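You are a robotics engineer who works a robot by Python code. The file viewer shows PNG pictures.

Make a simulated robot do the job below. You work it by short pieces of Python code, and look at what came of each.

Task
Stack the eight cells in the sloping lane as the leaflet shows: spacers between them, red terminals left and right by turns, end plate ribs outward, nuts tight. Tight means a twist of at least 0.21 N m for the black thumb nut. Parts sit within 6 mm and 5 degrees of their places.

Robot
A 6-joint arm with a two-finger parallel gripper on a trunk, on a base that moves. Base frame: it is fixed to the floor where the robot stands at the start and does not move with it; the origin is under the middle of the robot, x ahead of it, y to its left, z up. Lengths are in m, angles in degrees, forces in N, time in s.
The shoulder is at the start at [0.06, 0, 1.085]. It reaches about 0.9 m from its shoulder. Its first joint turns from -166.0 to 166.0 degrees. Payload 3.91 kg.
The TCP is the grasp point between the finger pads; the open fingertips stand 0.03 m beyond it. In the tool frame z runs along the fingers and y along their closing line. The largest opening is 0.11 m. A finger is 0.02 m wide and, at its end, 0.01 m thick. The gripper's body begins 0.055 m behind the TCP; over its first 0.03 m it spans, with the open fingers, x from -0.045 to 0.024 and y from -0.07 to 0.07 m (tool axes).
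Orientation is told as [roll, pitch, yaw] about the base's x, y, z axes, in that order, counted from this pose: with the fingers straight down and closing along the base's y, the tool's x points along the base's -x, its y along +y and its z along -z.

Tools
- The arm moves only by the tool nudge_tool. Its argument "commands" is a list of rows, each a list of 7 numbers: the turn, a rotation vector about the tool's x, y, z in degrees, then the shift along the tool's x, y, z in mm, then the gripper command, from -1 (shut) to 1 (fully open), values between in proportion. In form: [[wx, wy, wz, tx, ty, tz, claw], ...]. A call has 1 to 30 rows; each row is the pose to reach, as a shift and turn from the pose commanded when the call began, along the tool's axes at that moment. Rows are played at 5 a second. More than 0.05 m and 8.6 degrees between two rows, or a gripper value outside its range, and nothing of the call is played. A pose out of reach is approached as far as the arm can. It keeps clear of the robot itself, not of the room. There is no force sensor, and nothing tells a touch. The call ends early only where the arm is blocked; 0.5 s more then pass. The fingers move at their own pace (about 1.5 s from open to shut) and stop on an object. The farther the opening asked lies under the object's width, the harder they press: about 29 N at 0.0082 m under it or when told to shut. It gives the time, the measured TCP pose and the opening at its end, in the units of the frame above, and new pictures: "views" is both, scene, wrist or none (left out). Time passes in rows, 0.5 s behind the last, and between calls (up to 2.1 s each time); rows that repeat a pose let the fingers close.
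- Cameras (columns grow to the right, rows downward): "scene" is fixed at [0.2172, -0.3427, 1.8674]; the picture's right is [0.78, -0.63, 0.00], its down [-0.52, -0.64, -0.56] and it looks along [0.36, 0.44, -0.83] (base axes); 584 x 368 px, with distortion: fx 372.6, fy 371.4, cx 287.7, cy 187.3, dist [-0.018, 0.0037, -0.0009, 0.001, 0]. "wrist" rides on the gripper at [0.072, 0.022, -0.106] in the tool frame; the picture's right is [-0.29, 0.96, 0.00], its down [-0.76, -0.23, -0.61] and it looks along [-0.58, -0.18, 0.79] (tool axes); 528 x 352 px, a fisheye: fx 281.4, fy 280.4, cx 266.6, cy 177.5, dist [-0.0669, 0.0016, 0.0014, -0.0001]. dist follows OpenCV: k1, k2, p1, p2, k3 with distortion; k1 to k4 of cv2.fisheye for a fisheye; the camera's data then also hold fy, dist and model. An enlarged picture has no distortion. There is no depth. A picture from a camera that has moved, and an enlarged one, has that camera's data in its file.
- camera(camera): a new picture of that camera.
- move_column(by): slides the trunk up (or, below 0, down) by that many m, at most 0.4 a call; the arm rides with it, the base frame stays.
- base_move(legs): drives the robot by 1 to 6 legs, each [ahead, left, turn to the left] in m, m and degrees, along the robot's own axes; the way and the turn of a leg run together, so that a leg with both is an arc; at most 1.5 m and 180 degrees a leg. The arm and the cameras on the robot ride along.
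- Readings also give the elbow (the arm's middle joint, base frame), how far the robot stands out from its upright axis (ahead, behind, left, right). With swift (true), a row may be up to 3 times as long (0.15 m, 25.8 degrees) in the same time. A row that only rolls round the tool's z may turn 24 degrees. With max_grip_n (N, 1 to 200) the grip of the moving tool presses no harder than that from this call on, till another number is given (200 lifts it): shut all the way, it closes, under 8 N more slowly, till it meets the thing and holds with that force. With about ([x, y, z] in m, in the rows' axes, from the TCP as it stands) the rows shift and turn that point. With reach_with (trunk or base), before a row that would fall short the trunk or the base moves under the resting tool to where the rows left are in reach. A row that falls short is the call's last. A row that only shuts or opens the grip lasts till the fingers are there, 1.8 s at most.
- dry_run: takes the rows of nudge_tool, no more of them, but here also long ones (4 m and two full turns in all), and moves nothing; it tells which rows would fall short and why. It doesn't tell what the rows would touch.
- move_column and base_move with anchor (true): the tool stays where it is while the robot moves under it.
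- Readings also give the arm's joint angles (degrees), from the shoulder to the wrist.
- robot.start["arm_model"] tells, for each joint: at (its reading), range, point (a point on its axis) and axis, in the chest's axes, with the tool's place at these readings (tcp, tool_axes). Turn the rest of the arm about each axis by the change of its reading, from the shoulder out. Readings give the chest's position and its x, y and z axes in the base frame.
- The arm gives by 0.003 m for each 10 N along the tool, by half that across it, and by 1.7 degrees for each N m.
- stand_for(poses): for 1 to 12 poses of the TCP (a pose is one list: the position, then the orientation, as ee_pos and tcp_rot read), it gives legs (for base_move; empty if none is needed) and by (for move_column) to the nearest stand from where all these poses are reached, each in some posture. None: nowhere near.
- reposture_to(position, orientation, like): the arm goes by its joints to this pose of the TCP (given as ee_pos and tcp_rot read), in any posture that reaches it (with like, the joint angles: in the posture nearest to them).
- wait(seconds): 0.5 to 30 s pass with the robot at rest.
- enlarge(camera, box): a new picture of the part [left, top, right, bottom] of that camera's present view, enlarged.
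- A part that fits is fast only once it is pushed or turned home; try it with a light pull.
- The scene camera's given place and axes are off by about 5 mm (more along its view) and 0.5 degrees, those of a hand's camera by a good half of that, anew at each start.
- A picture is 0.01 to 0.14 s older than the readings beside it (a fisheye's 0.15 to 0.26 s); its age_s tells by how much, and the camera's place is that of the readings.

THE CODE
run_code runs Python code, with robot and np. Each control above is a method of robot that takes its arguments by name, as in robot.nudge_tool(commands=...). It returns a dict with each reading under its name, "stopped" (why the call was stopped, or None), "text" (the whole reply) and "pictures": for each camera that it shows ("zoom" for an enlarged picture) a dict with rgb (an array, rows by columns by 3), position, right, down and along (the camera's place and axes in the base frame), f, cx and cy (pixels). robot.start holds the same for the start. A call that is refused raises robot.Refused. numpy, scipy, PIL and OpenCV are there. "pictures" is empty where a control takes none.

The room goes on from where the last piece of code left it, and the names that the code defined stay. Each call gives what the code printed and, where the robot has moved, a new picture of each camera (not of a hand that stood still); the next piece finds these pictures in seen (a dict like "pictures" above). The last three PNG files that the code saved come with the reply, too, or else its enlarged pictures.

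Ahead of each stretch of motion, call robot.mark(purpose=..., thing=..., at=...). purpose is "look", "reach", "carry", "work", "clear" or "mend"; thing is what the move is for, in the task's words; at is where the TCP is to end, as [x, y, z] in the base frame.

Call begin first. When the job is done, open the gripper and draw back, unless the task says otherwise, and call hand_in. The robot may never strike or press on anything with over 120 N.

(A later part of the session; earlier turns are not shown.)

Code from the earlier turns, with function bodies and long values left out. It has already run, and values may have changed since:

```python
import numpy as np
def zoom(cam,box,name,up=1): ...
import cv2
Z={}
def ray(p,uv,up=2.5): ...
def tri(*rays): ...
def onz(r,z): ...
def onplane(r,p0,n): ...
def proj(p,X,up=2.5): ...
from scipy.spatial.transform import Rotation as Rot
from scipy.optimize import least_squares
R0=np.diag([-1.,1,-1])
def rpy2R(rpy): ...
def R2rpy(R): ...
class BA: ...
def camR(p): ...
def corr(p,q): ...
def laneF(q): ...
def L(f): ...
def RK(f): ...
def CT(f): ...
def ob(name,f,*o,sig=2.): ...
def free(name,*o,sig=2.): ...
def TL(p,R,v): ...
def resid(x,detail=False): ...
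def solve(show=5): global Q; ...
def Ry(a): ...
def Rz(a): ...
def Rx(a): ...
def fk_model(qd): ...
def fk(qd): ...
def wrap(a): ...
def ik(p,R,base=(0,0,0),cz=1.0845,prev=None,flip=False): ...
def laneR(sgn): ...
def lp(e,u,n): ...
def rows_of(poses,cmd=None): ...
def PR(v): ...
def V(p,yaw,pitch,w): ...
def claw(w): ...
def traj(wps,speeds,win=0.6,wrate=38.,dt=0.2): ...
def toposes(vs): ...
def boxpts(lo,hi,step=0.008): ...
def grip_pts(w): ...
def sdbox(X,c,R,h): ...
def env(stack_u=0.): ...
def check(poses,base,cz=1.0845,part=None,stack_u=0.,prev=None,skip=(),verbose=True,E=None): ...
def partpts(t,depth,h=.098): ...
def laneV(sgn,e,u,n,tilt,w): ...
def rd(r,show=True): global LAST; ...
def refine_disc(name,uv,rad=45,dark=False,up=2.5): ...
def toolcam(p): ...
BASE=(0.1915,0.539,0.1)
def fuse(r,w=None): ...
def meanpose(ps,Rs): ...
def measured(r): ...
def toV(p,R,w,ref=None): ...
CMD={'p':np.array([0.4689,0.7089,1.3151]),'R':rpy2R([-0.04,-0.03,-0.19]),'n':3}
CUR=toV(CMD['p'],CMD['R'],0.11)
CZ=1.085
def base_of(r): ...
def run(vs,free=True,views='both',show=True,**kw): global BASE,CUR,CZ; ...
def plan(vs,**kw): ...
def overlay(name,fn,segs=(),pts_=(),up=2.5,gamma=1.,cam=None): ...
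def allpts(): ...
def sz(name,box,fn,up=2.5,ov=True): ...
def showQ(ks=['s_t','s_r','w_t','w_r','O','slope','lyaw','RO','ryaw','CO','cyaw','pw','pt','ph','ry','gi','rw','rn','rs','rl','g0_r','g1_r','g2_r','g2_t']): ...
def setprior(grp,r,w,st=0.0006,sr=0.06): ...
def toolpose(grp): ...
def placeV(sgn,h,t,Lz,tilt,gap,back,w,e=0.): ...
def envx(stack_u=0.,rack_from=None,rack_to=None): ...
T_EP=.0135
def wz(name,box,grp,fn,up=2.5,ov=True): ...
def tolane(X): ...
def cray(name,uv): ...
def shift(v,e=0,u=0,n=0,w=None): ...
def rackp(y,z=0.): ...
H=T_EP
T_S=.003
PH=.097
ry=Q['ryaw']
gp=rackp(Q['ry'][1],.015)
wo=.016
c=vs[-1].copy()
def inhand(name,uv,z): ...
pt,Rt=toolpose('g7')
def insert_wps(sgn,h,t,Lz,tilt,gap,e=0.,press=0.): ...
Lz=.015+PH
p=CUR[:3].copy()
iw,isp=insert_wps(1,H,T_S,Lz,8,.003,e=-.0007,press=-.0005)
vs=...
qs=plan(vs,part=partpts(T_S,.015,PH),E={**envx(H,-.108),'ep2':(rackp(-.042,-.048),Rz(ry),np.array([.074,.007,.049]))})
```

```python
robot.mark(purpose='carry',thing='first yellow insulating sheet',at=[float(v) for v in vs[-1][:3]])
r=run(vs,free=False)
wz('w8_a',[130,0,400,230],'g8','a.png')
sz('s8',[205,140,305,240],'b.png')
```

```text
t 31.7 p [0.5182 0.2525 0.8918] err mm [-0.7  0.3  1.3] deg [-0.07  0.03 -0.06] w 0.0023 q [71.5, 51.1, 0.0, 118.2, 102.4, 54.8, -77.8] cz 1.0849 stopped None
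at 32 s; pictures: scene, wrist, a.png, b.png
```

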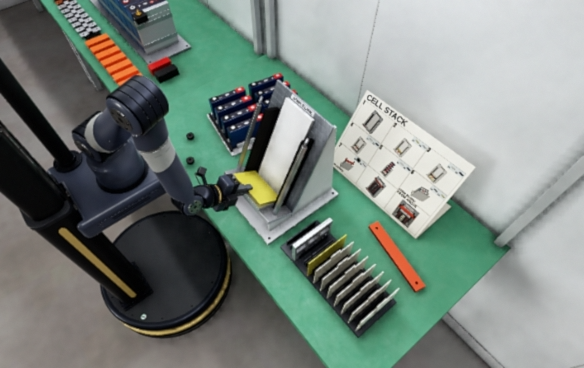

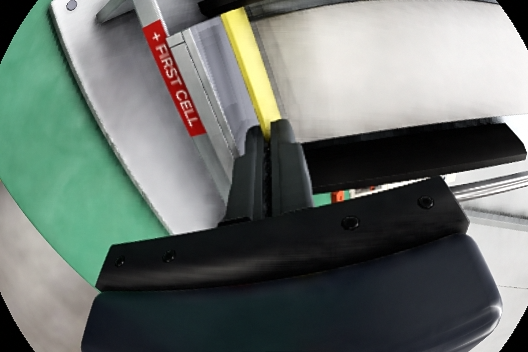

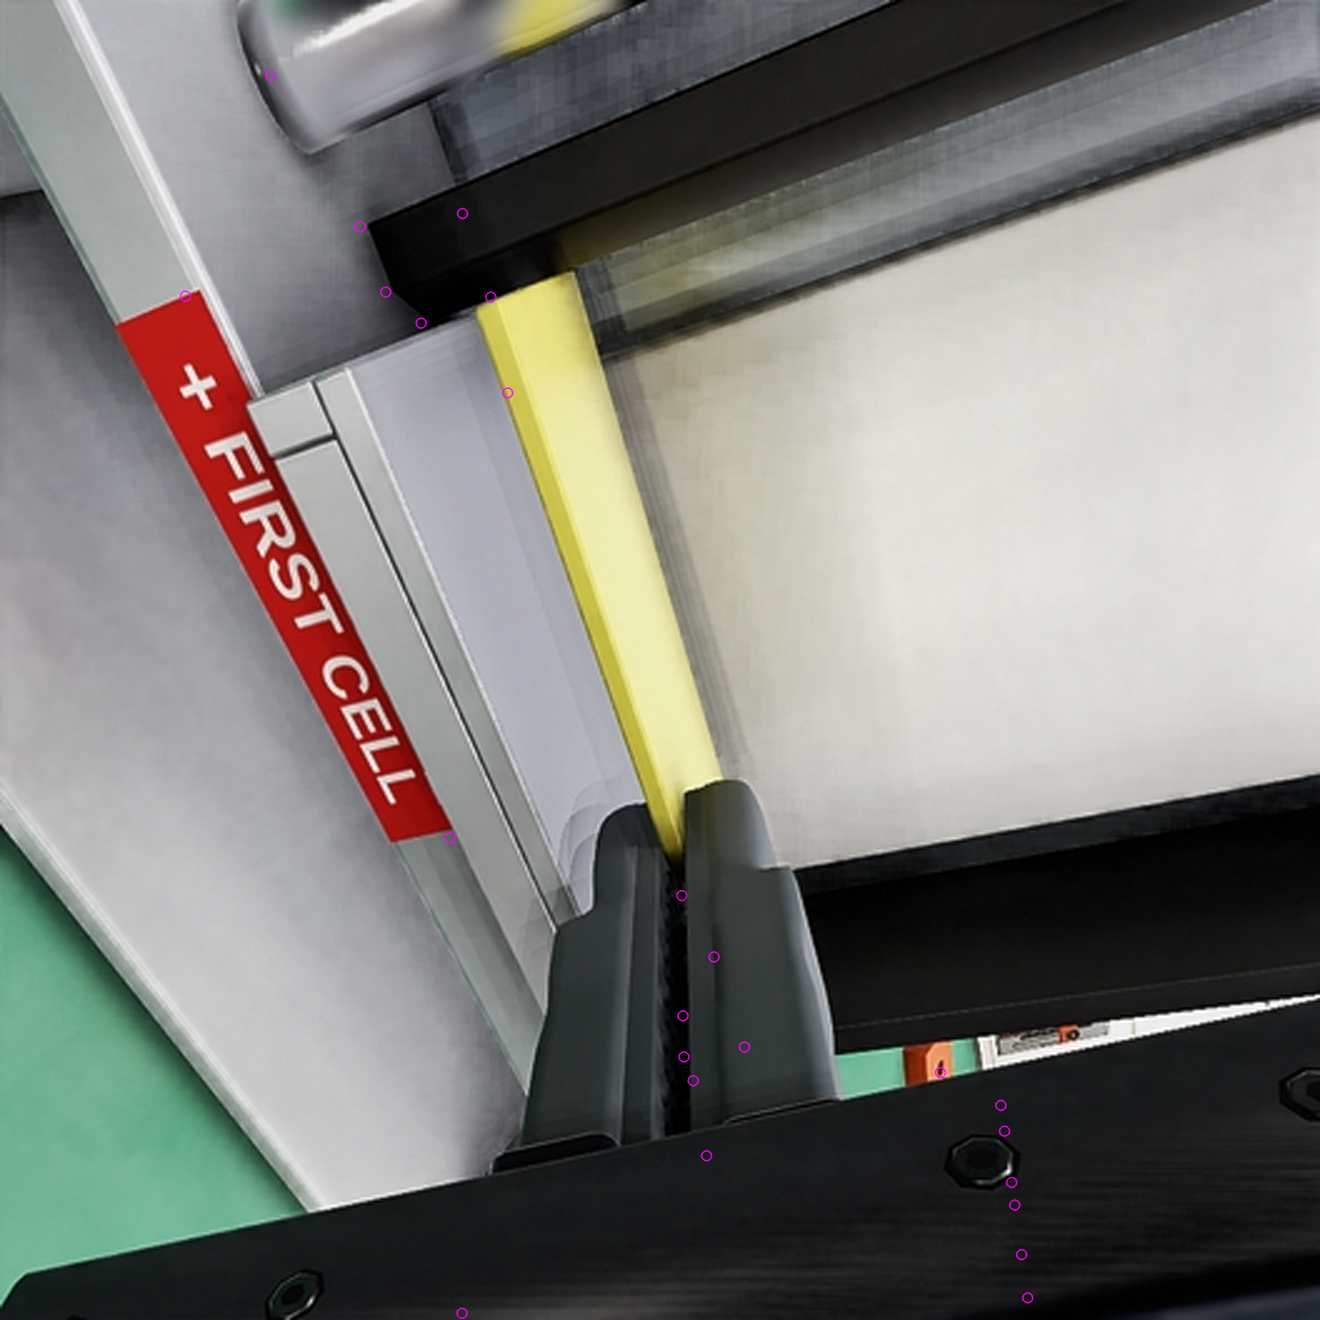

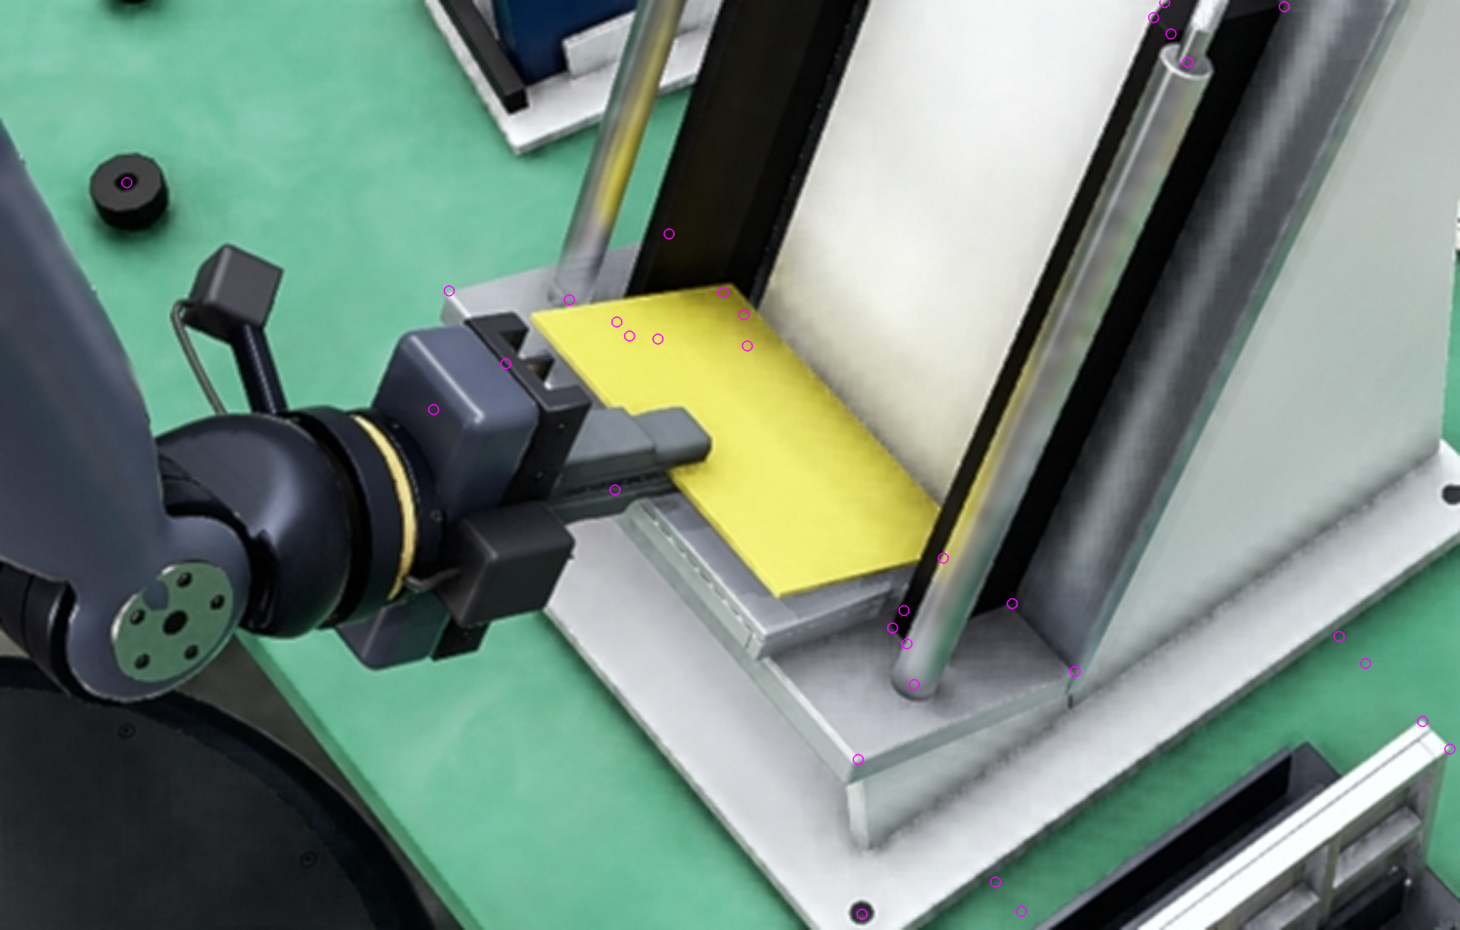

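```python
o=shift(CUR,w=.008)
end=shift(o,n=.038)
robot.mark(purpose='clear',thing='first yellow insulating sheet',at=[float(v) for v in end[:3]])
vs=[o]+traj([o,shift(o,n=.021),end],[.035,.07],win=0.4)
r=run(vs)
wz('w9_a',[130,0,400,230],'g9','a.png')
sz('s9',[205,140,305,240],'b.png')
```

```text
t 34.2 p [0.4854 0.2534 0.9063] err mm [1.  0.7 0.2] deg [-0.06  0.05 -0.02] w 0.0082 q [77.8, 47.9, 0.0, 120.4, 95.3, 55.9, -76.3] cz 1.0856 stopped None
at 34 s; pictures: scene, wrist, a.png, b.png
```

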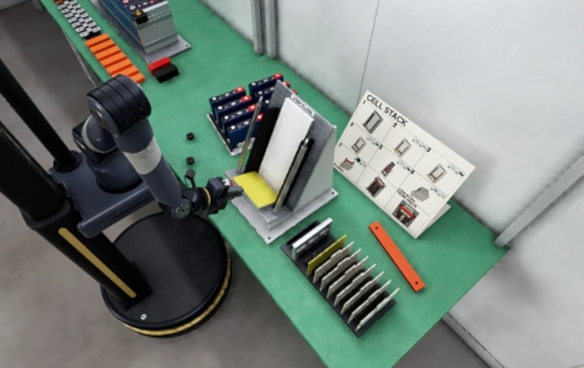

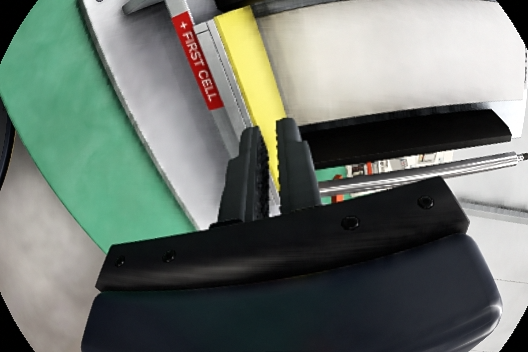

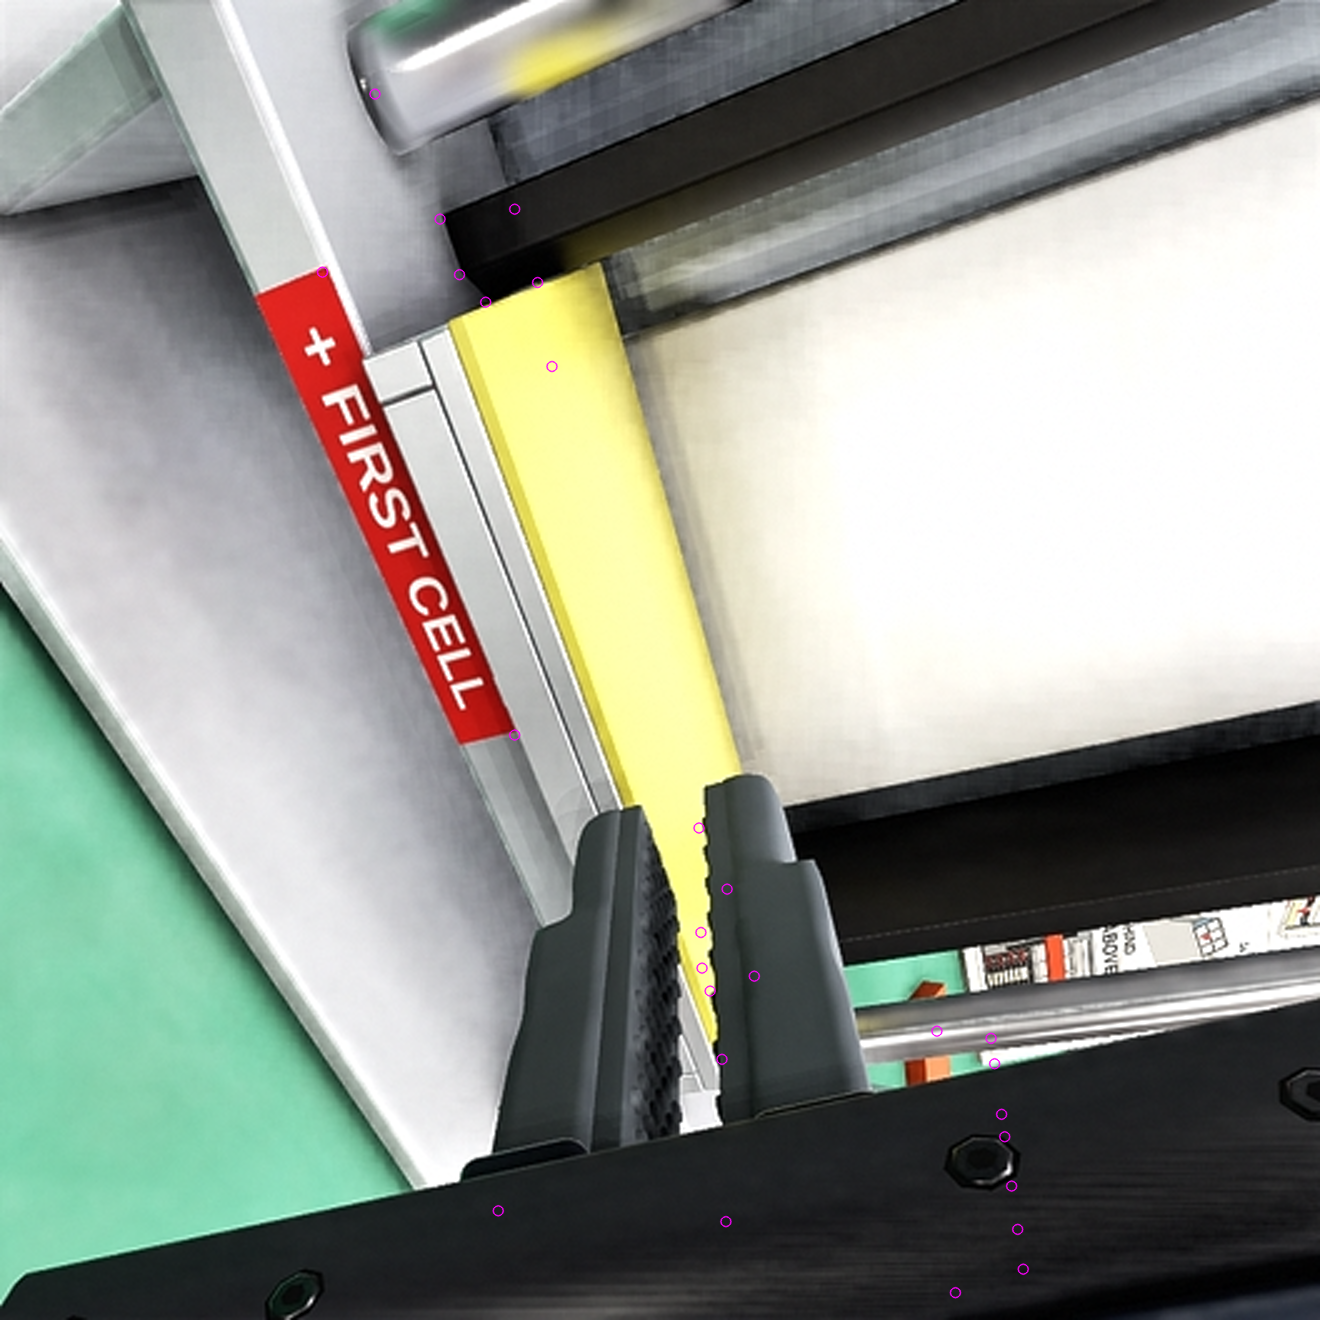

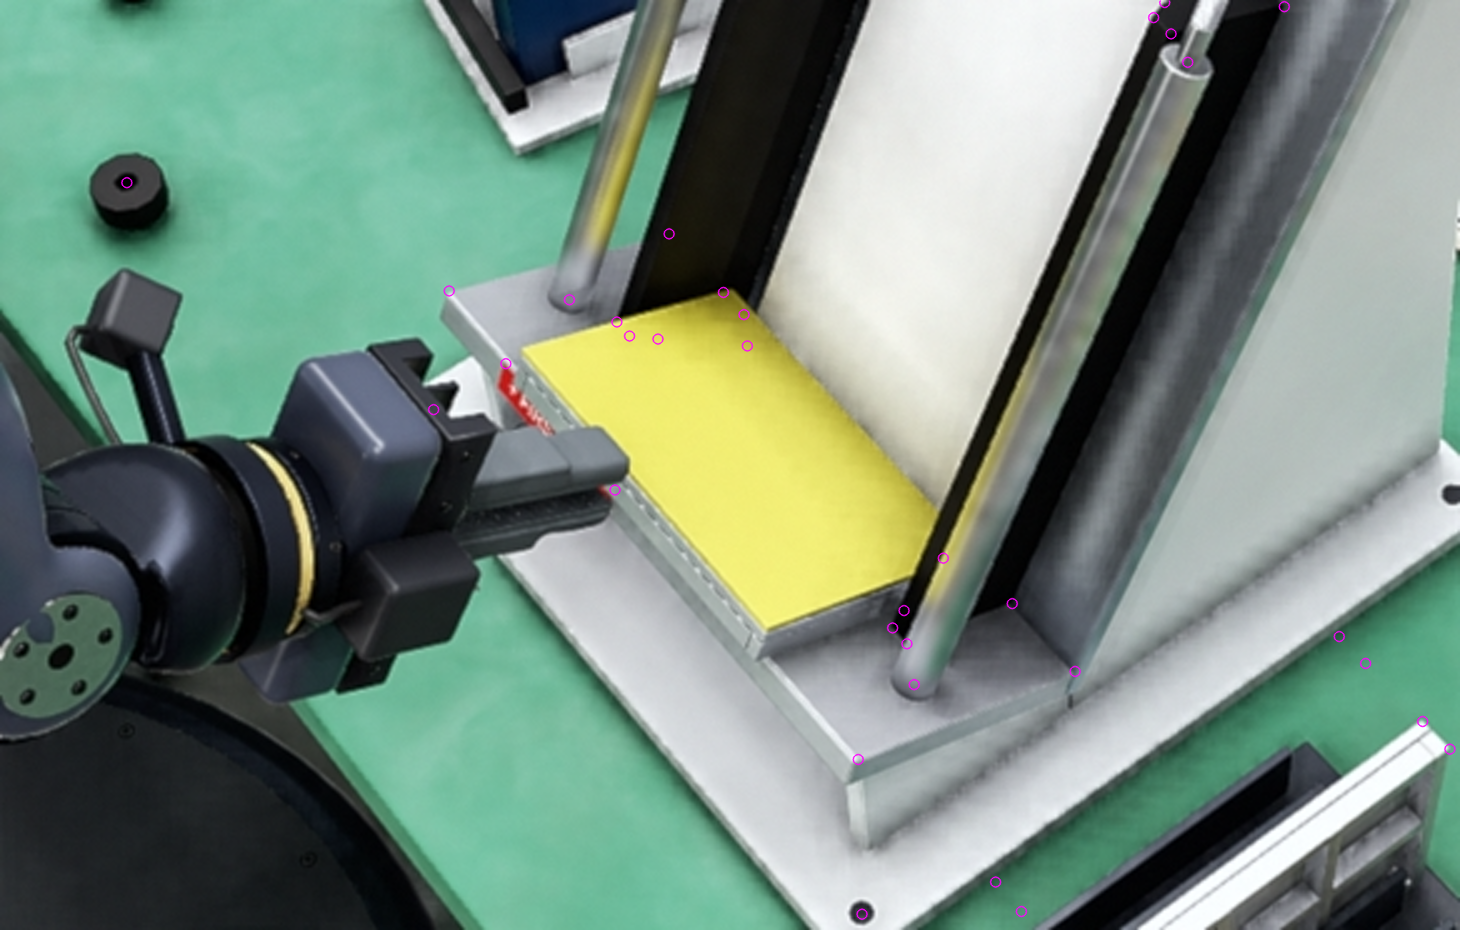

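```python
def tocell(X): return 1000*Rz(Q['cyaw']).T@(X-Q['CO'])
for a,b in [((543,650),(139,349)),((513,607),(250,333)),((330,312),(1034,250)),((357,352),(918,262)),((515,267),(1001,544)),((905,124),(1048,1082))]:
    X,e=tri(cray('cells',a),cray('w1_cells',b));print(tocell(X).round(1),e)
X,e=tri(cray('cells',(566,888)),cray('w1_cells',(97,109)));print('tray top',X,tocell(X),e)
X,e=tri(cray('cells',(311,470)),cray('w_cells',(644,755)));print('tray top',X,tocell(X),e)
def cellp(i,z=0.): return Q['CO']+Rz(Q['cyaw'])@np.array([Q['cq']*((i-1)//4),-Q['cp']*(3-(i-1)%4),z])
for i in range(1,9):
    for dz in (0.004,.05,.12):
        qq,D=ik(cellp(i,dz),Rz(Q['cyaw'])@R0,BASE,CZ);print(i,cellp(i,dz),round(D,3),None if qq is None else qq.round(0))
```

```text
[ -72.6 -186.3   -4.6] [np.float64(0.1), np.float64(0.1)]
[ -73.2 -161.1   -5.5] [np.float64(0.1), np.float64(0.1)]
[-72.8  12.6  -4.5] [np.float64(0.5), np.float64(0.5)]
[-72.4 -12.6  -4.9] [np.float64(0.8), np.float64(0.8)]
[-0.5 -0.1 -3.4] [np.float64(0.1), np.float64(0.1)]
[169.6  -0.1  -3.6] [np.float64(0.0), np.float64(0.0)]
tray top [0.6129 0.4807 0.765 ] [ -89.0835 -211.3419 -103.507 ] [np.float64(0.7), np.float64(0.7)]
tray top [0.6557 0.7226 0.7701] [-89.6919  34.3062 -98.3505] [np.float64(0.2), np.float64(0.2)]
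1 [0.7071 0.5017 0.8725] 0.457 [ 5. 49.  0. 89.  0. 42.  5.]
1 [0.7071 0.5017 0.9185] 0.458 [ 5. 43.  0. 89.  0. 48.  5.]
1 [0.7071 0.5017 0.9885] 0.469 [ 5. 36.  0. 86.  0. 58.  5.]
2 [0.7174 0.5588 0.8725] 0.466 [-3. 50.  0. 87.  0. 43. 13.]
2 [0.7174 0.5588 0.9185] 0.467 [-3. 44.  0. 87.  0. 49. 13.]
2 [0.7174 0.5588 0.9885] 0.478 [-3. 37.  0. 85.  0. 59. 13.]
3 [0.7276 0.6159 0.8725] 0.482 [-9. 51.  0. 84.  0. 45. 19.]
3 [0.7276 0.6159 0.9185] 0.483 [-9. 46.  0. 83.  0. 51. 19.]
3 [0.7276 0.6159 0.9885] 0.494 [-9. 39.  0. 81.  0. 60. 19.]
4 [0.7379 0.673  0.8725] 0.504 [-16.  54.   0.  79.   0.  48.  26.]
4 [0.7379 0.673  0.9185] 0.505 [-16.  49.   0.  78.   0.  53.  26.]
4 [0.7379 0.673  0.9885] 0.515 [-16.  42.   0.  76.   0.  62.  26.]
5 [0.8743 0.4717 0.8725] 0.626 [ 6. 70.  0. 44.  0. 66.  4.]
5 [0.8743 0.4717 0.9185] 0.627 [ 6. 66.  0. 44.  0. 71.  4.]
5 [0.8743 0.4717 0.9885] 0.635 [ 6. 61.  0. 41.  0. 78.  4.]
6 [0.8846 0.5288 0.8725] 0.633 [ 1. 71.  0. 42.  0. 67.  9.]
6 [0.8846 0.5288 0.9185] 0.634 [ 1. 67.  0. 41.  0. 72.  9.]
6 [0.8846 0.5288 0.9885] 0.642 [ 1. 62.  0. 38.  0. 80.  9.]
7 [0.8948 0.5859 0.8725] 0.645 [-4. 73.  0. 37.  0. 70. 14.]
7 [0.8948 0.5859 0.9185] 0.646 [-4. 69.  0. 37.  0. 74. 14.]
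7 [0.8948 0.5859 0.9885] 0.653 [-4. 65.  0. 33.  0. 82. 14.]
8 [0.9051 0.643  0.8725] 0.661 [-9. 76.  0. 30.  0. 74. 19.]
8 [0.9051 0.643  0.9185] 0.662 [-9. 73.  0. 29.  0. 78. 19.]
8 [0.9051 0.643  0.9885] 0.67 [-9. 69.  0. 25.  0. 86. 19.]
at 34 s; pictures: none, as the robot has not moved
```

```python
H=T_EP+T_S;T_C=.027;LZC=.105
def envc(H,have):
    E=envx(H,-.035);del E['cells']
    for i in have: E['c%d'%i]=(cellp(i,-.0505),Rz(Q['cyaw']),np.array([.074,.0135,.0505]))
    return E
have=[1,2,3,4,5,6,7,8]
cy=Q['cyaw'];gp=cellp(8,.004);wo=.040
vs=traj([CUR,shift(CUR,u=.03,n=.015,w=.015),V([.53,.44,1.0],-55,-30,wo),V(gp+[-.05,-.02,.09],cy-4,-2,wo),V(gp+[0,0,.045],cy,0,wo),V(gp,cy,0,wo)],[.15,.23,.23,.16,.08],wrate=41)
qs=plan(vs,E=envc(H,have));print(qs[::3].round(0))
for Ab in [(0.08,0.08,0),(0.10,0.12,0),(0.12,0.10,0),(0.06,0.14,0)]:
    iw,isp=insert_wps(-1,H,T_C,LZC,8,.003)
    v2=traj([V([.49,.24,1.03],Q['lyaw']+90,0,0)]+iw,[.2]+isp)
    print(Ab);q2=check(toposes(v2),Ab,CZ,part=partpts(T_C,.022,.097),E=envc(H,[]));print(q2[[0,-1]].round(0))
```

```text
rows 23 qmin [ -9.  14.   0.  30.  -0.  40. -76.] qmax [ 78.  76.   0. 127.  95.  77.  21.] dqmax [10.  7.  0. 12.  9.  7. 12.]
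  near: {'fingers/stack': (np.float64(21.5), 0), 'fingers/tabs': (np.float64(6.6), 0), 'fingers/c7': (np.float64(10.6), 22), 'fingers/c8': (np.float64(6.5), 19)}
  dry: every row is in reach
[[ 78.  48.   0. 120.  95.  56. -76.]
 [ 72.  34.   0. 124.  82.  51. -61.]
 [ 50.  17.   0. 127.  57.  43. -33.]
 [ 22.  20.   0. 115.  35.  40.  -2.]
 [  4.  36.   0.  90.  16.  49.  17.]
 [ -6.  55.   0.  56.   4.  67.  21.]
 [ -9.  73.   0.  30.   0.  77.  19.]
 [ -9.  76.   0.  30.  -0.  74.  19.]]
(0.08, 0.08, 0)
rows 17 qmin [ -47.   17.    0.   99. -136.   24.  -64.] qmax [-25.  49.   0. 131.  -0.  59.  83.] dqmax [ 4.  6.  0.  5. 29. 10. 32.]
  near: {'part/tabs': (np.float64(3.0), 16), 'part/rail1': (np.float64(2.0), 11), 'part/rod1': (np.float64(22.9), 10), 'part/rail-1': (np.float64(2.0), 12), 'part/rod-1': (np.float64(22.9), 12), 'part/stack': (np.float64(3.0), 16), 'fingers/stack': (np.float64(16.9), 16), 'fingers/tabs': (np.float64(16.7), 16), 'part/foot': (np.float64(19.5), 16), 'part/floor': (np.float64(-0.0), 16), 'part/back': (np.float64(10.0), 16)}
[[ -25.   22.    0.   99.   -0.   59.  -64.]
 [ -39.   49.    0.  122. -136.   51.   83.]]
(0.1, 0.12, 0)
rows 17 qmin [ -44.   12.    0.  105. -144.   20.  -69.] qmax [-20.  49.   0. 138.  -0.  57.  88.] dqmax [ 4.  7.  0.  5. 35. 12. 38.]
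  near: {'part/tabs': (np.float64(3.0), 16), 'part/rail1': (np.float64(2.0), 11), 'part/rod1': (np.float64(22.9), 10), 'part/rail-1': (np.float64(2.0), 12), 'part/rod-1': (np.float64(22.9), 12), 'part/stack': (np.float64(3.0), 16), 'fingers/stack': (np.float64(16.9), 16), 'fingers/tabs': (np.float64(16.7), 16), 'part/foot': (np.float64(19.5), 16), 'part/floor': (np.float64(-0.0), 16), 'part/back': (np.float64(10.0), 16)}
[[ -20.   18.    0.  105.   -0.   57.  -69.]
 [ -35.   49.    0.  129. -144.   56.   88.]]
(0.12, 0.1, 0)
rows 17 qmin [ -52.   11.    0.  107. -137.   24.  -65.] qmax [-24.  49.   0. 138.  -0.  56.  89.] dqmax [ 5.  7.  0.  5. 28. 10. 32.]
  near: {'part/tabs': (np.float64(3.0), 16), 'part/rail1': (np.float64(2.0), 11), 'part/rod1': (np.float64(22.9), 10), 'part/rail-1': (np.float64(2.0), 12), 'part/rod-1': (np.float64(22.9), 12), 'part/stack': (np.float64(3.0), 16), 'fingers/stack': (np.float64(16.9), 16), 'fingers/tabs': (np.float64(16.7), 16), 'part/foot': (np.float64(19.5), 16), 'part/floor': (np.float64(-0.0), 16), 'part/back': (np.float64(10.0), 16)}
[[ -24.   16.    0.  107.   -0.   56.  -65.]
 [ -41.   49.    0.  129. -137.   56.   89.]]
(0.06, 0.14, 0)
rows 17 qmin [ -33.   16.    0.   99. -151.   16.  -74.] qmax [-15.  49.   0. 135.  -0.  58.  86.] dqmax [ 3.  7.  0.  6. 46. 12. 48.]
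  near: {'part/tabs': (np.float64(3.0), 16), 'part/rail1': (np.float64(2.0), 11), 'part/rod1': (np.float64(22.9), 10), 'part/rail-1': (np.float64(2.0), 12), 'part/rod-1': (np.float64(22.9), 12), 'part/stack': (np.float64(3.0), 16), 'fingers/stack': (np.float64(16.9), 16), 'fingers/tabs': (np.float64(16.7), 16), 'part/foot': (np.float64(19.5), 16), 'part/floor': (np.float64(-0.0), 16), 'part/back': (np.float64(10.0), 16)}
[[ -15.   22.    0.   99.   -0.   58.  -74.]
 [ -26.   49.    0.  125. -151.   52.   86.]]
at 34 s; pictures: scene, wrist
```

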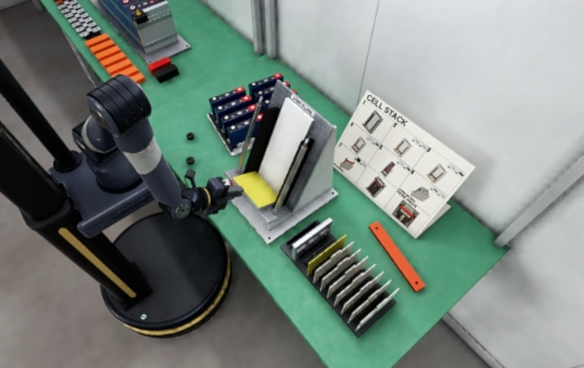

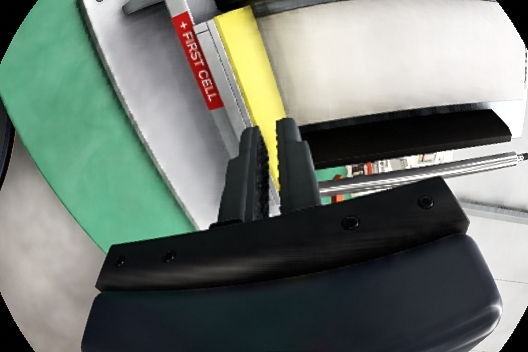

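```python
robot.mark(purpose='reach',thing='first cell',at=[float(v) for v in gp])
c=vs[-1].copy();c[5]=0
r=run(vs+[vs[-1],c],free=False)
wz('w10_a',[130,0,400,230],'g10','a.png')
```

```text
t 39.6 p [0.905  0.644  0.8723] err mm [-0.   1.  -0.2] deg [ 0.12  0.09 -0.17] w 0.0268 q [-9.3, 76.4, 0.0, 29.6, 0.1, 73.9, 19.4] cz 1.0865 stopped None
at 40 s; pictures: scene, wrist, a.png
```

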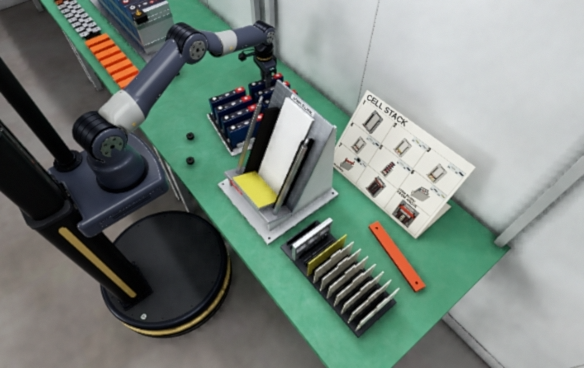

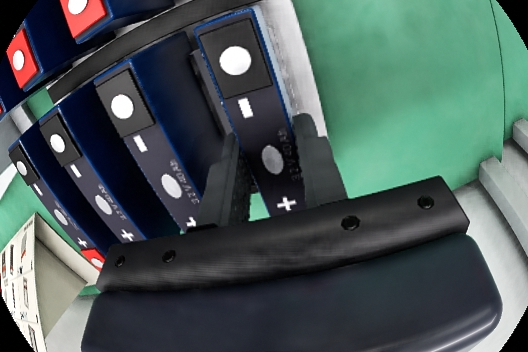

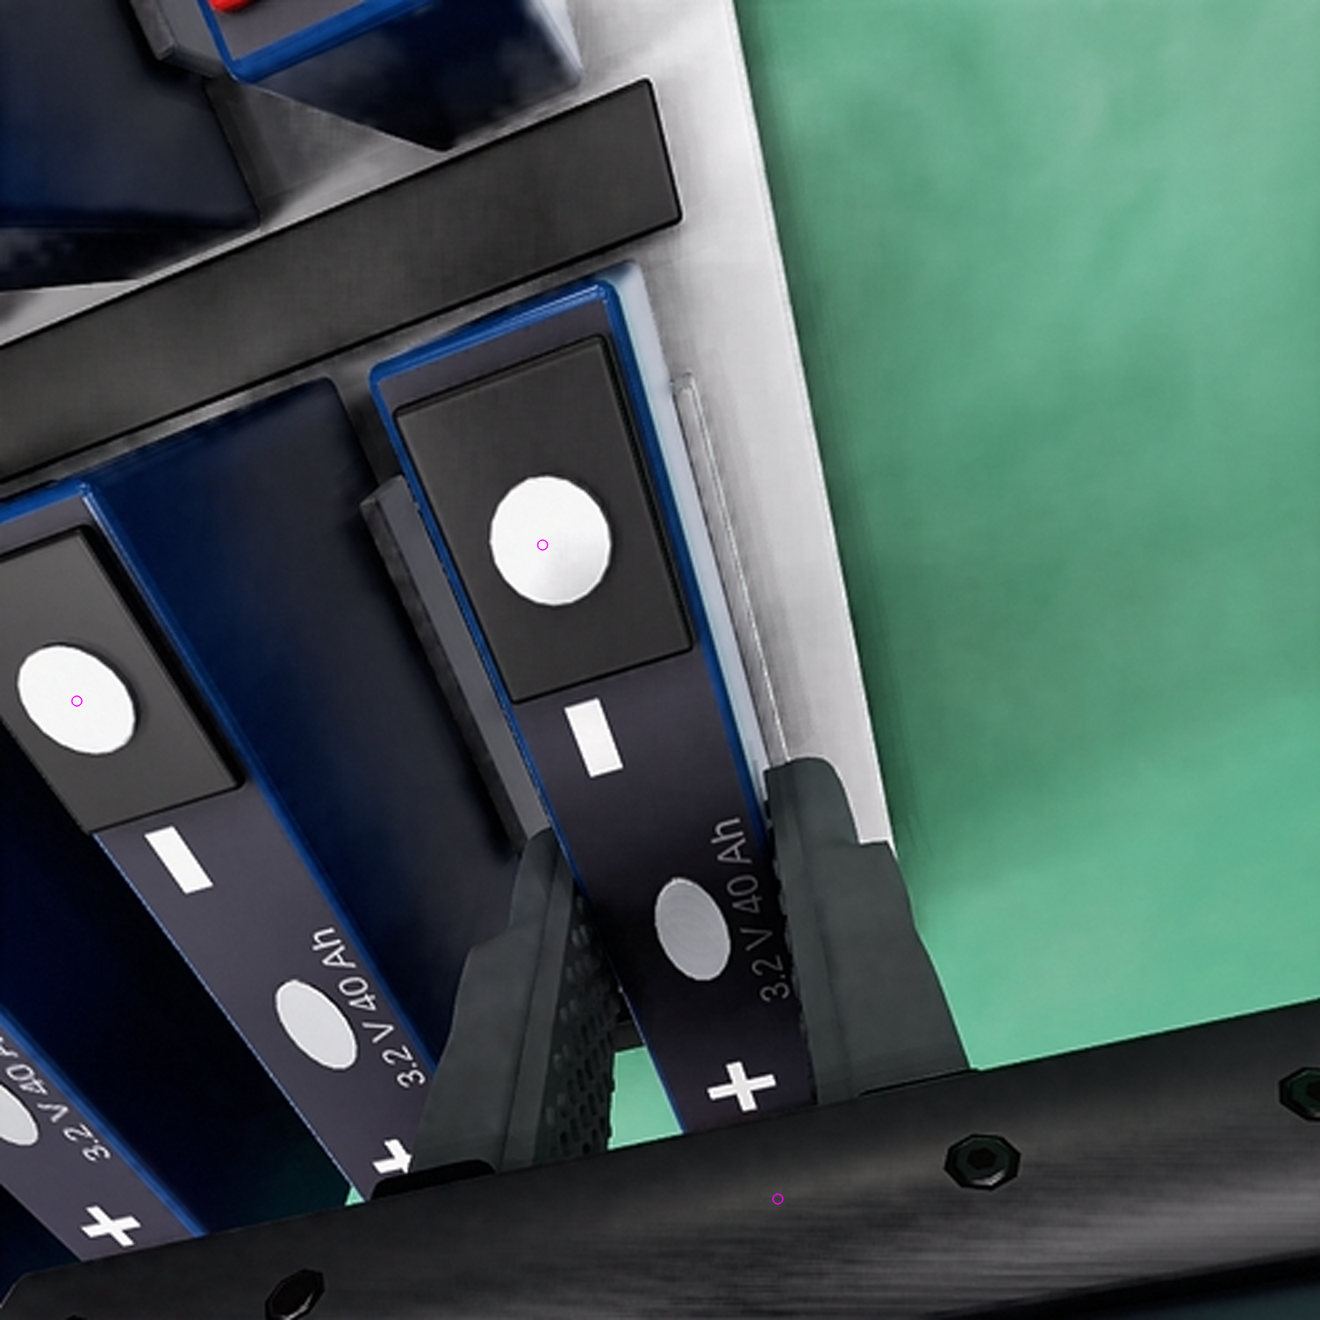

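```python
def blob(name,uv,rad,up=2.5):
    im=cv2.resize(Z[name]['rgb'],None,fx=up,fy=up,interpolation=cv2.INTER_CUBIC).astype(float).min(2)
    x,y=int(uv[0]),int(uv[1]);x0,y0=max(0,x-rad),max(0,y-rad);s=im[y0:y+rad+1,x0:x+rad+1]
    c=np.median(im[y-5:y+6,x-5:x+6]);th=(c+np.percentile(s,25))/2
    n,lab=cv2.connectedComponents((s>th).astype(np.uint8));m=lab==lab[y-y0,x-x0]
    yy,xx=np.nonzero(m);return np.array([xx.mean()+x0,yy.mean()+y0]),m.sum()
def cell_inhand(name):
    c=corr(toolcam(Z[name]),Q)
    d,a1=blob(name,proj(c,np.array([.054,0,.004]))[0],95);v,a2=blob(name,proj(c,np.array([0,0,.0075]))[0],70)
    f=lambda x:np.r_[proj(c,np.array([.054+x[0],x[2],x[1]-.004]))[0]-d,proj(c,np.array([x[0],x[2],x[1]-.0005]))[0]-v]
    s=least_squares(f,[0,.008,0],x_scale=1e-3)
    print('in hand: dx %.1f  top z %.1f  dy %.1f'%tuple(1000*s.x),'res',s.fun.round(1),'areas',a1,a2,d.round(1),v.round(1));return s.x
ih=cell_inhand('w10_a')
def traj2(wps,speeds,base=None,qrate=70.,win=0.6,wrate=41.,prev=None):
    """as traj, but slowed where a joint would turn fast"""
    base=base or BASE;prev=np.array(LAST['joint angles'],float) if prev is None else prev
    h=0.01;S=[np.array(wps[0],float)];dT=[];pq=ik(*PR(S[0]),base,CZ,prev)[0]
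    for a,b,s in zip(wps[:-1],wps[1:],speeds):
        a=np.array(a,float);b=np.array(b,float)
        T=s[1] if isinstance(s,tuple) else max(np.linalg.norm(b[:3]-a[:3])/s,np.hypot(b[3]-a[3],b[4]-a[4])/wrate,h)
        n=max(1,int(np.ceil(T/0.04)))
        for k in range(1,n+1):
            v=a+(b-a)*k/n;qq=ik(*PR(v),base,CZ,pq)[0]
            assert qq is not None,('out of reach',v)
            dT.append(max(T/n,np.abs(qq-pq).max()/qrate));S.append(v);pq=qq
    return traj(S,[('t',d) for d in dT],win=win) if False else _smooth(np.array(S),np.r_[0,np.cumsum(dT)],win)
def _smooth(S,t,win,dt=0.2,h=0.01):
    tt=np.linspace(0,t[-1],int(np.ceil(t[-1]/h))+1);S=np.stack([np.interp(tt,t,S[:,j]) for j in range(S.shape[1])],1)
    m=int(win/h)//2*2+1;k=np.hanning(m+2)[1:-1];k/=k.sum()
    Sp=np.vstack([np.repeat(S[:1],m-1,0),S,np.repeat(S[-1:],m-1,0)])
    F=np.stack([np.convolve(Sp[:,j],k,'valid') for j in range(S.shape[1])],1)
    T=(len(F)-1)*h;n=int(np.ceil(T/dt-0.3));ts=np.arange(1,n+1)/n*T
    return [np.array([np.interp(x,np.arange(len(F))*h,F[:,j]) for j in range(F.shape[1])]) for x in ts]
have.remove(8)
Ab=(0.10,0.03,0);leg=np.array([Ab[0]-BASE[0],Ab[1]-BASE[1],0])
TA=np.array([.485,.235,1.02]);p=CUR[:3].copy()
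vs=traj2([CUR,V(p+[0,0,.04],cy,0,0),V(p+[-.003,0,.115],cy,0,0),V(p+[-.06,0.01,.14],cy+10,0,0),V(TA-leg,Q['lyaw']+90,0,0)],[.1,.18,.2,.22],win=0.7)
qs=plan(vs,part=partpts(T_C,.022,.097),E=envc(H,have));print(qs[-1].round(0),TA-leg)
# the drive
for s in np.linspace(0,1,12)[5:]:
    check([(TA-leg*(1-s),PR(vs[-1])[1],-1)],(BASE[0]+s*leg[0],BASE[1]+s*leg[1],0),CZ,part=partpts(T_C,.022,.097),E=envc(H,have),verbose=s==1 or s<.8)
```

```text
in hand: dx -0.1  top z 8.0  dy -0.2 res [ 0.2 -0.1 -0.2  0.1] areas 11930 5655 [549.9 540.4] [691.7 929.4]
rows 20 qmin [-32.  24.   0.  29.   0.  57. -57.] qmax [-9. 76.  0. 99.  0. 82. 19.] dqmax [ 3.  7.  0. 10.  0.  3.  7.]
  near: {'part/table': (np.float64(8.0), 0), 'part/c4': (np.float64(14.2), 5)}
  dry: every row is in reach
[-32.  24.   0.  99.   0.  57. -57.] [0.5777 0.7444 1.02  ]
rows 1 qmin [-32.  24.   0.  99.   0.  57. -57.] qmax [-32.  24.   0.  99.   0.  57. -57.] dqmax 
  near: {}
rows 1 qmin [-32.  24.   0.  99.   0.  57. -57.] qmax [-32.  24.   0.  99.   0.  57. -57.] dqmax 
  near: {}
rows 1 qmin [-32.  24.   0.  99.   0.  57. -57.] qmax [-32.  24.   0.  99.   0.  57. -57.] dqmax 
  near: {}
rows 1 qmin [-32.  24.   0.  99.   0.  57. -57.] qmax [-32.  24.   0.  99.   0.  57. -57.] dqmax 
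  near: {}
rows 1 qmin [-32.  24.   0.  99.   0.  57. -57.] qmax [-32.  24.   0.  99.   0.  57. -57.] dqmax 
  near: {}
at 40 s; pictures: scene, wrist
```

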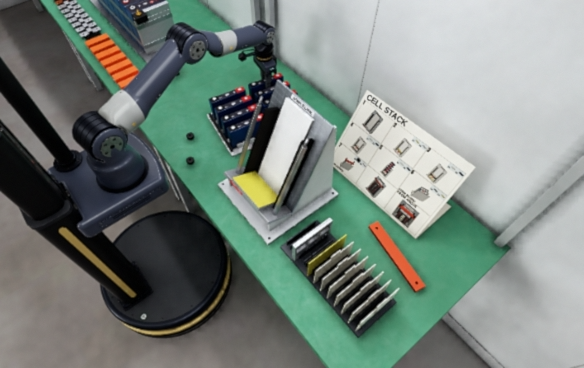

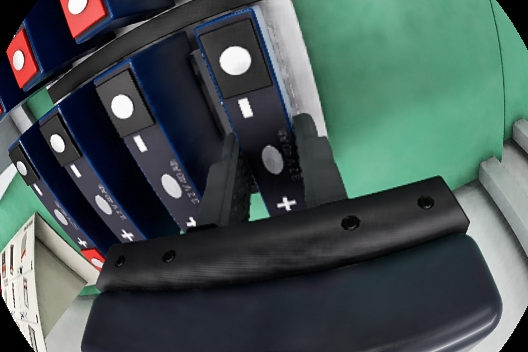

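```python
fin=placeV(-1,H,T_C,LZC,8,.003,0,0)
robot.mark(purpose='carry',thing='first cell',at=[float(v) for v in fin[:3]])
r=run(vs)
wz('w11_a',[130,0,400,230],'g11','a.png',up=2.5,ov=False)
ih=cell_inhand('w11_a')
import os;os.remove('a.png')
```

```text
t 44.4 p [0.5781 0.7434 1.0197] err mm [ 0.4 -1.  -0.3] deg [-0.14 -0.19 -0.23] w 0.0268 q [-32.4, 23.4, 0.0, 99.1, -0.2, 57.4, -56.6] cz 1.0842 stopped None
in hand: dx -0.1  top z 8.0  dy -0.2 res [ 0.1 -0.  -0.1  0. ] areas 12115 5380 [550.2 540.3] [691.7 929.4]
at 44 s; pictures: scene, wrist, 110_zoom.png
```

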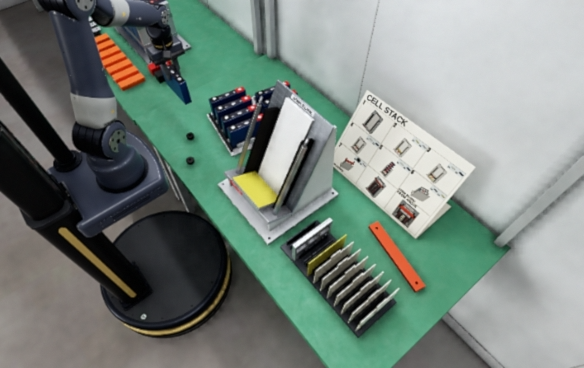

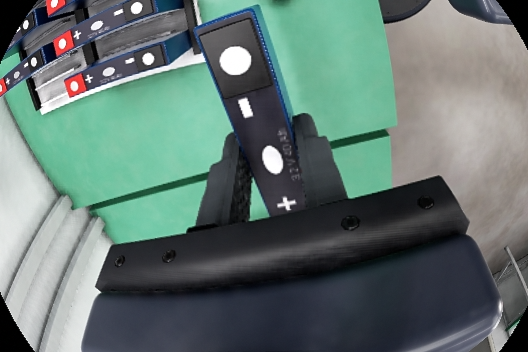

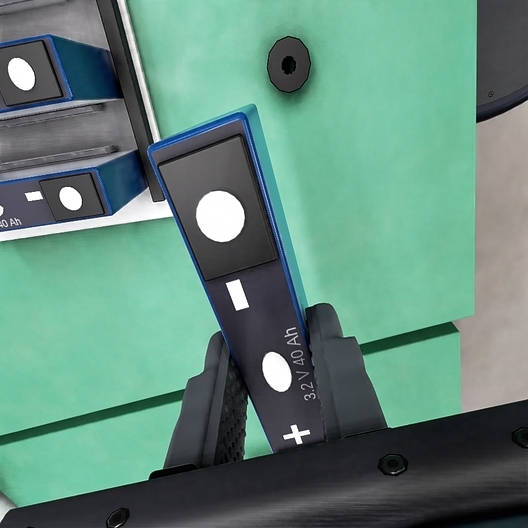

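```python
def drive(x,y):
    global BASE,CZ,CUR
    b0=BASE;h0=np.radians(b0[2]);d=np.array([x-b0[0],y-b0[1]])
    leg=[float(np.cos(h0)*d[0]+np.sin(h0)*d[1]),float(-np.sin(h0)*d[0]+np.cos(h0)*d[1]),float(-b0[2]) if abs(b0[2])>1 else 0.]
    r=robot.base_move(legs=[leg]);rd(r,False)
    r['pictures']['wrist']=robot.camera(camera='wrist')['pictures']['wrist']
    BASE,CZ=base_of(r);Rd=Rz(BASE[2]-b0[2])
    pp=Rd@(CMD['p']-[b0[0],b0[1],0])+[BASE[0],BASE[1],0];p,R=measured(r)
    CMD['p']=np.r_[0.15*pp[:2]+0.85*p[:2],0.7*pp[2]+.3*p[2]];CMD['R']=Rd@CMD['R'];CMD['n']=3
    CUR=toV(CMD['p'],CMD['R'],CUR[5],CUR[3])
    print('t',r['time_s'],'base',np.round(BASE,4),'tcp',p,'vs carried',(1000*(p-pp)).round(1),'rot',np.degrees(Rot.from_matrix(R@CMD['R'].T).as_rotvec()).round(2),'stopped',r['stopped'])
    return r
r=drive(*Ab[:2])
iw,isp=insert_wps(-1,H,T_C,LZC,8,.004)
vs=traj2([CUR,iw[0],iw[1]],[.15,.12],win=0.7,wrate=35)
qs=plan(vs,part=partpts(T_C,.022,.097),E=envc(H,have));print(qs[::3].round(0))
```

```text
t 47.5 base [ 0.1008  0.0315 -0.1776] tcp [0.4861 0.2349 1.0197] vs carried [-0.2 -0.5 -0.2] rot [-0.1  -0.12 -0.11] stopped None
rows 16 qmin [ -58.   19.    0.   99. -115.   30.  -57.] qmax [-32.  42.   0. 126.  -0.  57.  75.] dqmax [ 3.  5.  0.  4. 13.  7. 14.]
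  near: {'part/tabs': (np.float64(16.0), 15), 'part/stack': (np.float64(16.0), 15), 'part/rod1': (np.float64(22.9), 15), 'part/rod-1': (np.float64(22.9), 13), 'part/rail1': (np.float64(9.1), 15), 'part/rail-1': (np.float64(9.1), 15)}
  dry: every row is in reach
[[ -32.   23.    0.   99.   -0.   57.  -57.]
 [ -38.   20.    0.  109.  -14.   41.  -41.]
 [ -46.   20.    0.  118.  -50.   30.   -2.]
 [ -53.   24.    0.  123.  -86.   35.   40.]
 [ -58.   36.    0.  126. -110.   50.   70.]
 [ -55.   42.    0.  124. -115.   51.   75.]]
at 48 s; pictures: scene, wrist
```

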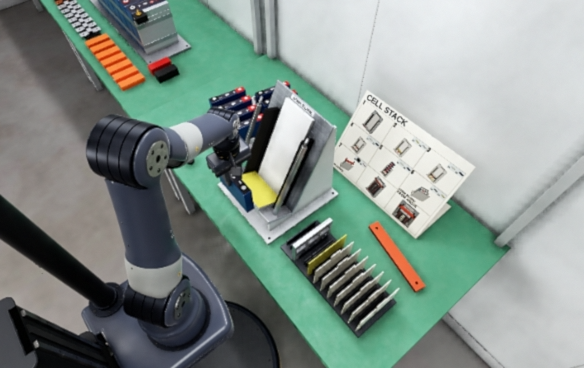

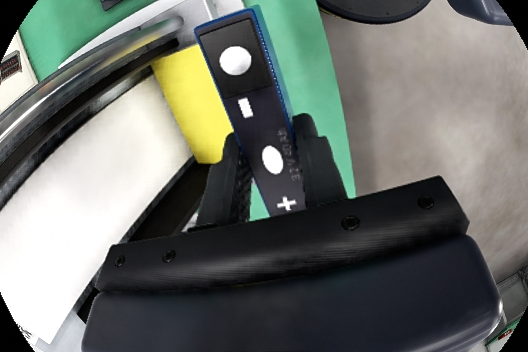

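```python
r=run(vs)
wz('w12_a',[130,0,400,230],'g12','a.png')
ih=cell_inhand('w12_a')
sz('s12',[205,140,305,240],'b.png')
```

```text
t 51.4 p [0.489  0.2529 0.9324] err mm [-0.7 -0.4 -0.8] deg [ 0.11 -0.   -0.28] w 0.0268 q [-55.6, 42.1, 0.0, 123.9, -114.7, 50.9, 75.1] cz 1.0848 stopped None
in hand: dx 0.1  top z 8.2  dy -0.3 res [ 0.2 -0.1 -0.2  0.1] areas 12197 5572 [548.4 538.4] [690.5 927.6]
at 51 s; pictures: scene, wrist, a.png, b.png
```

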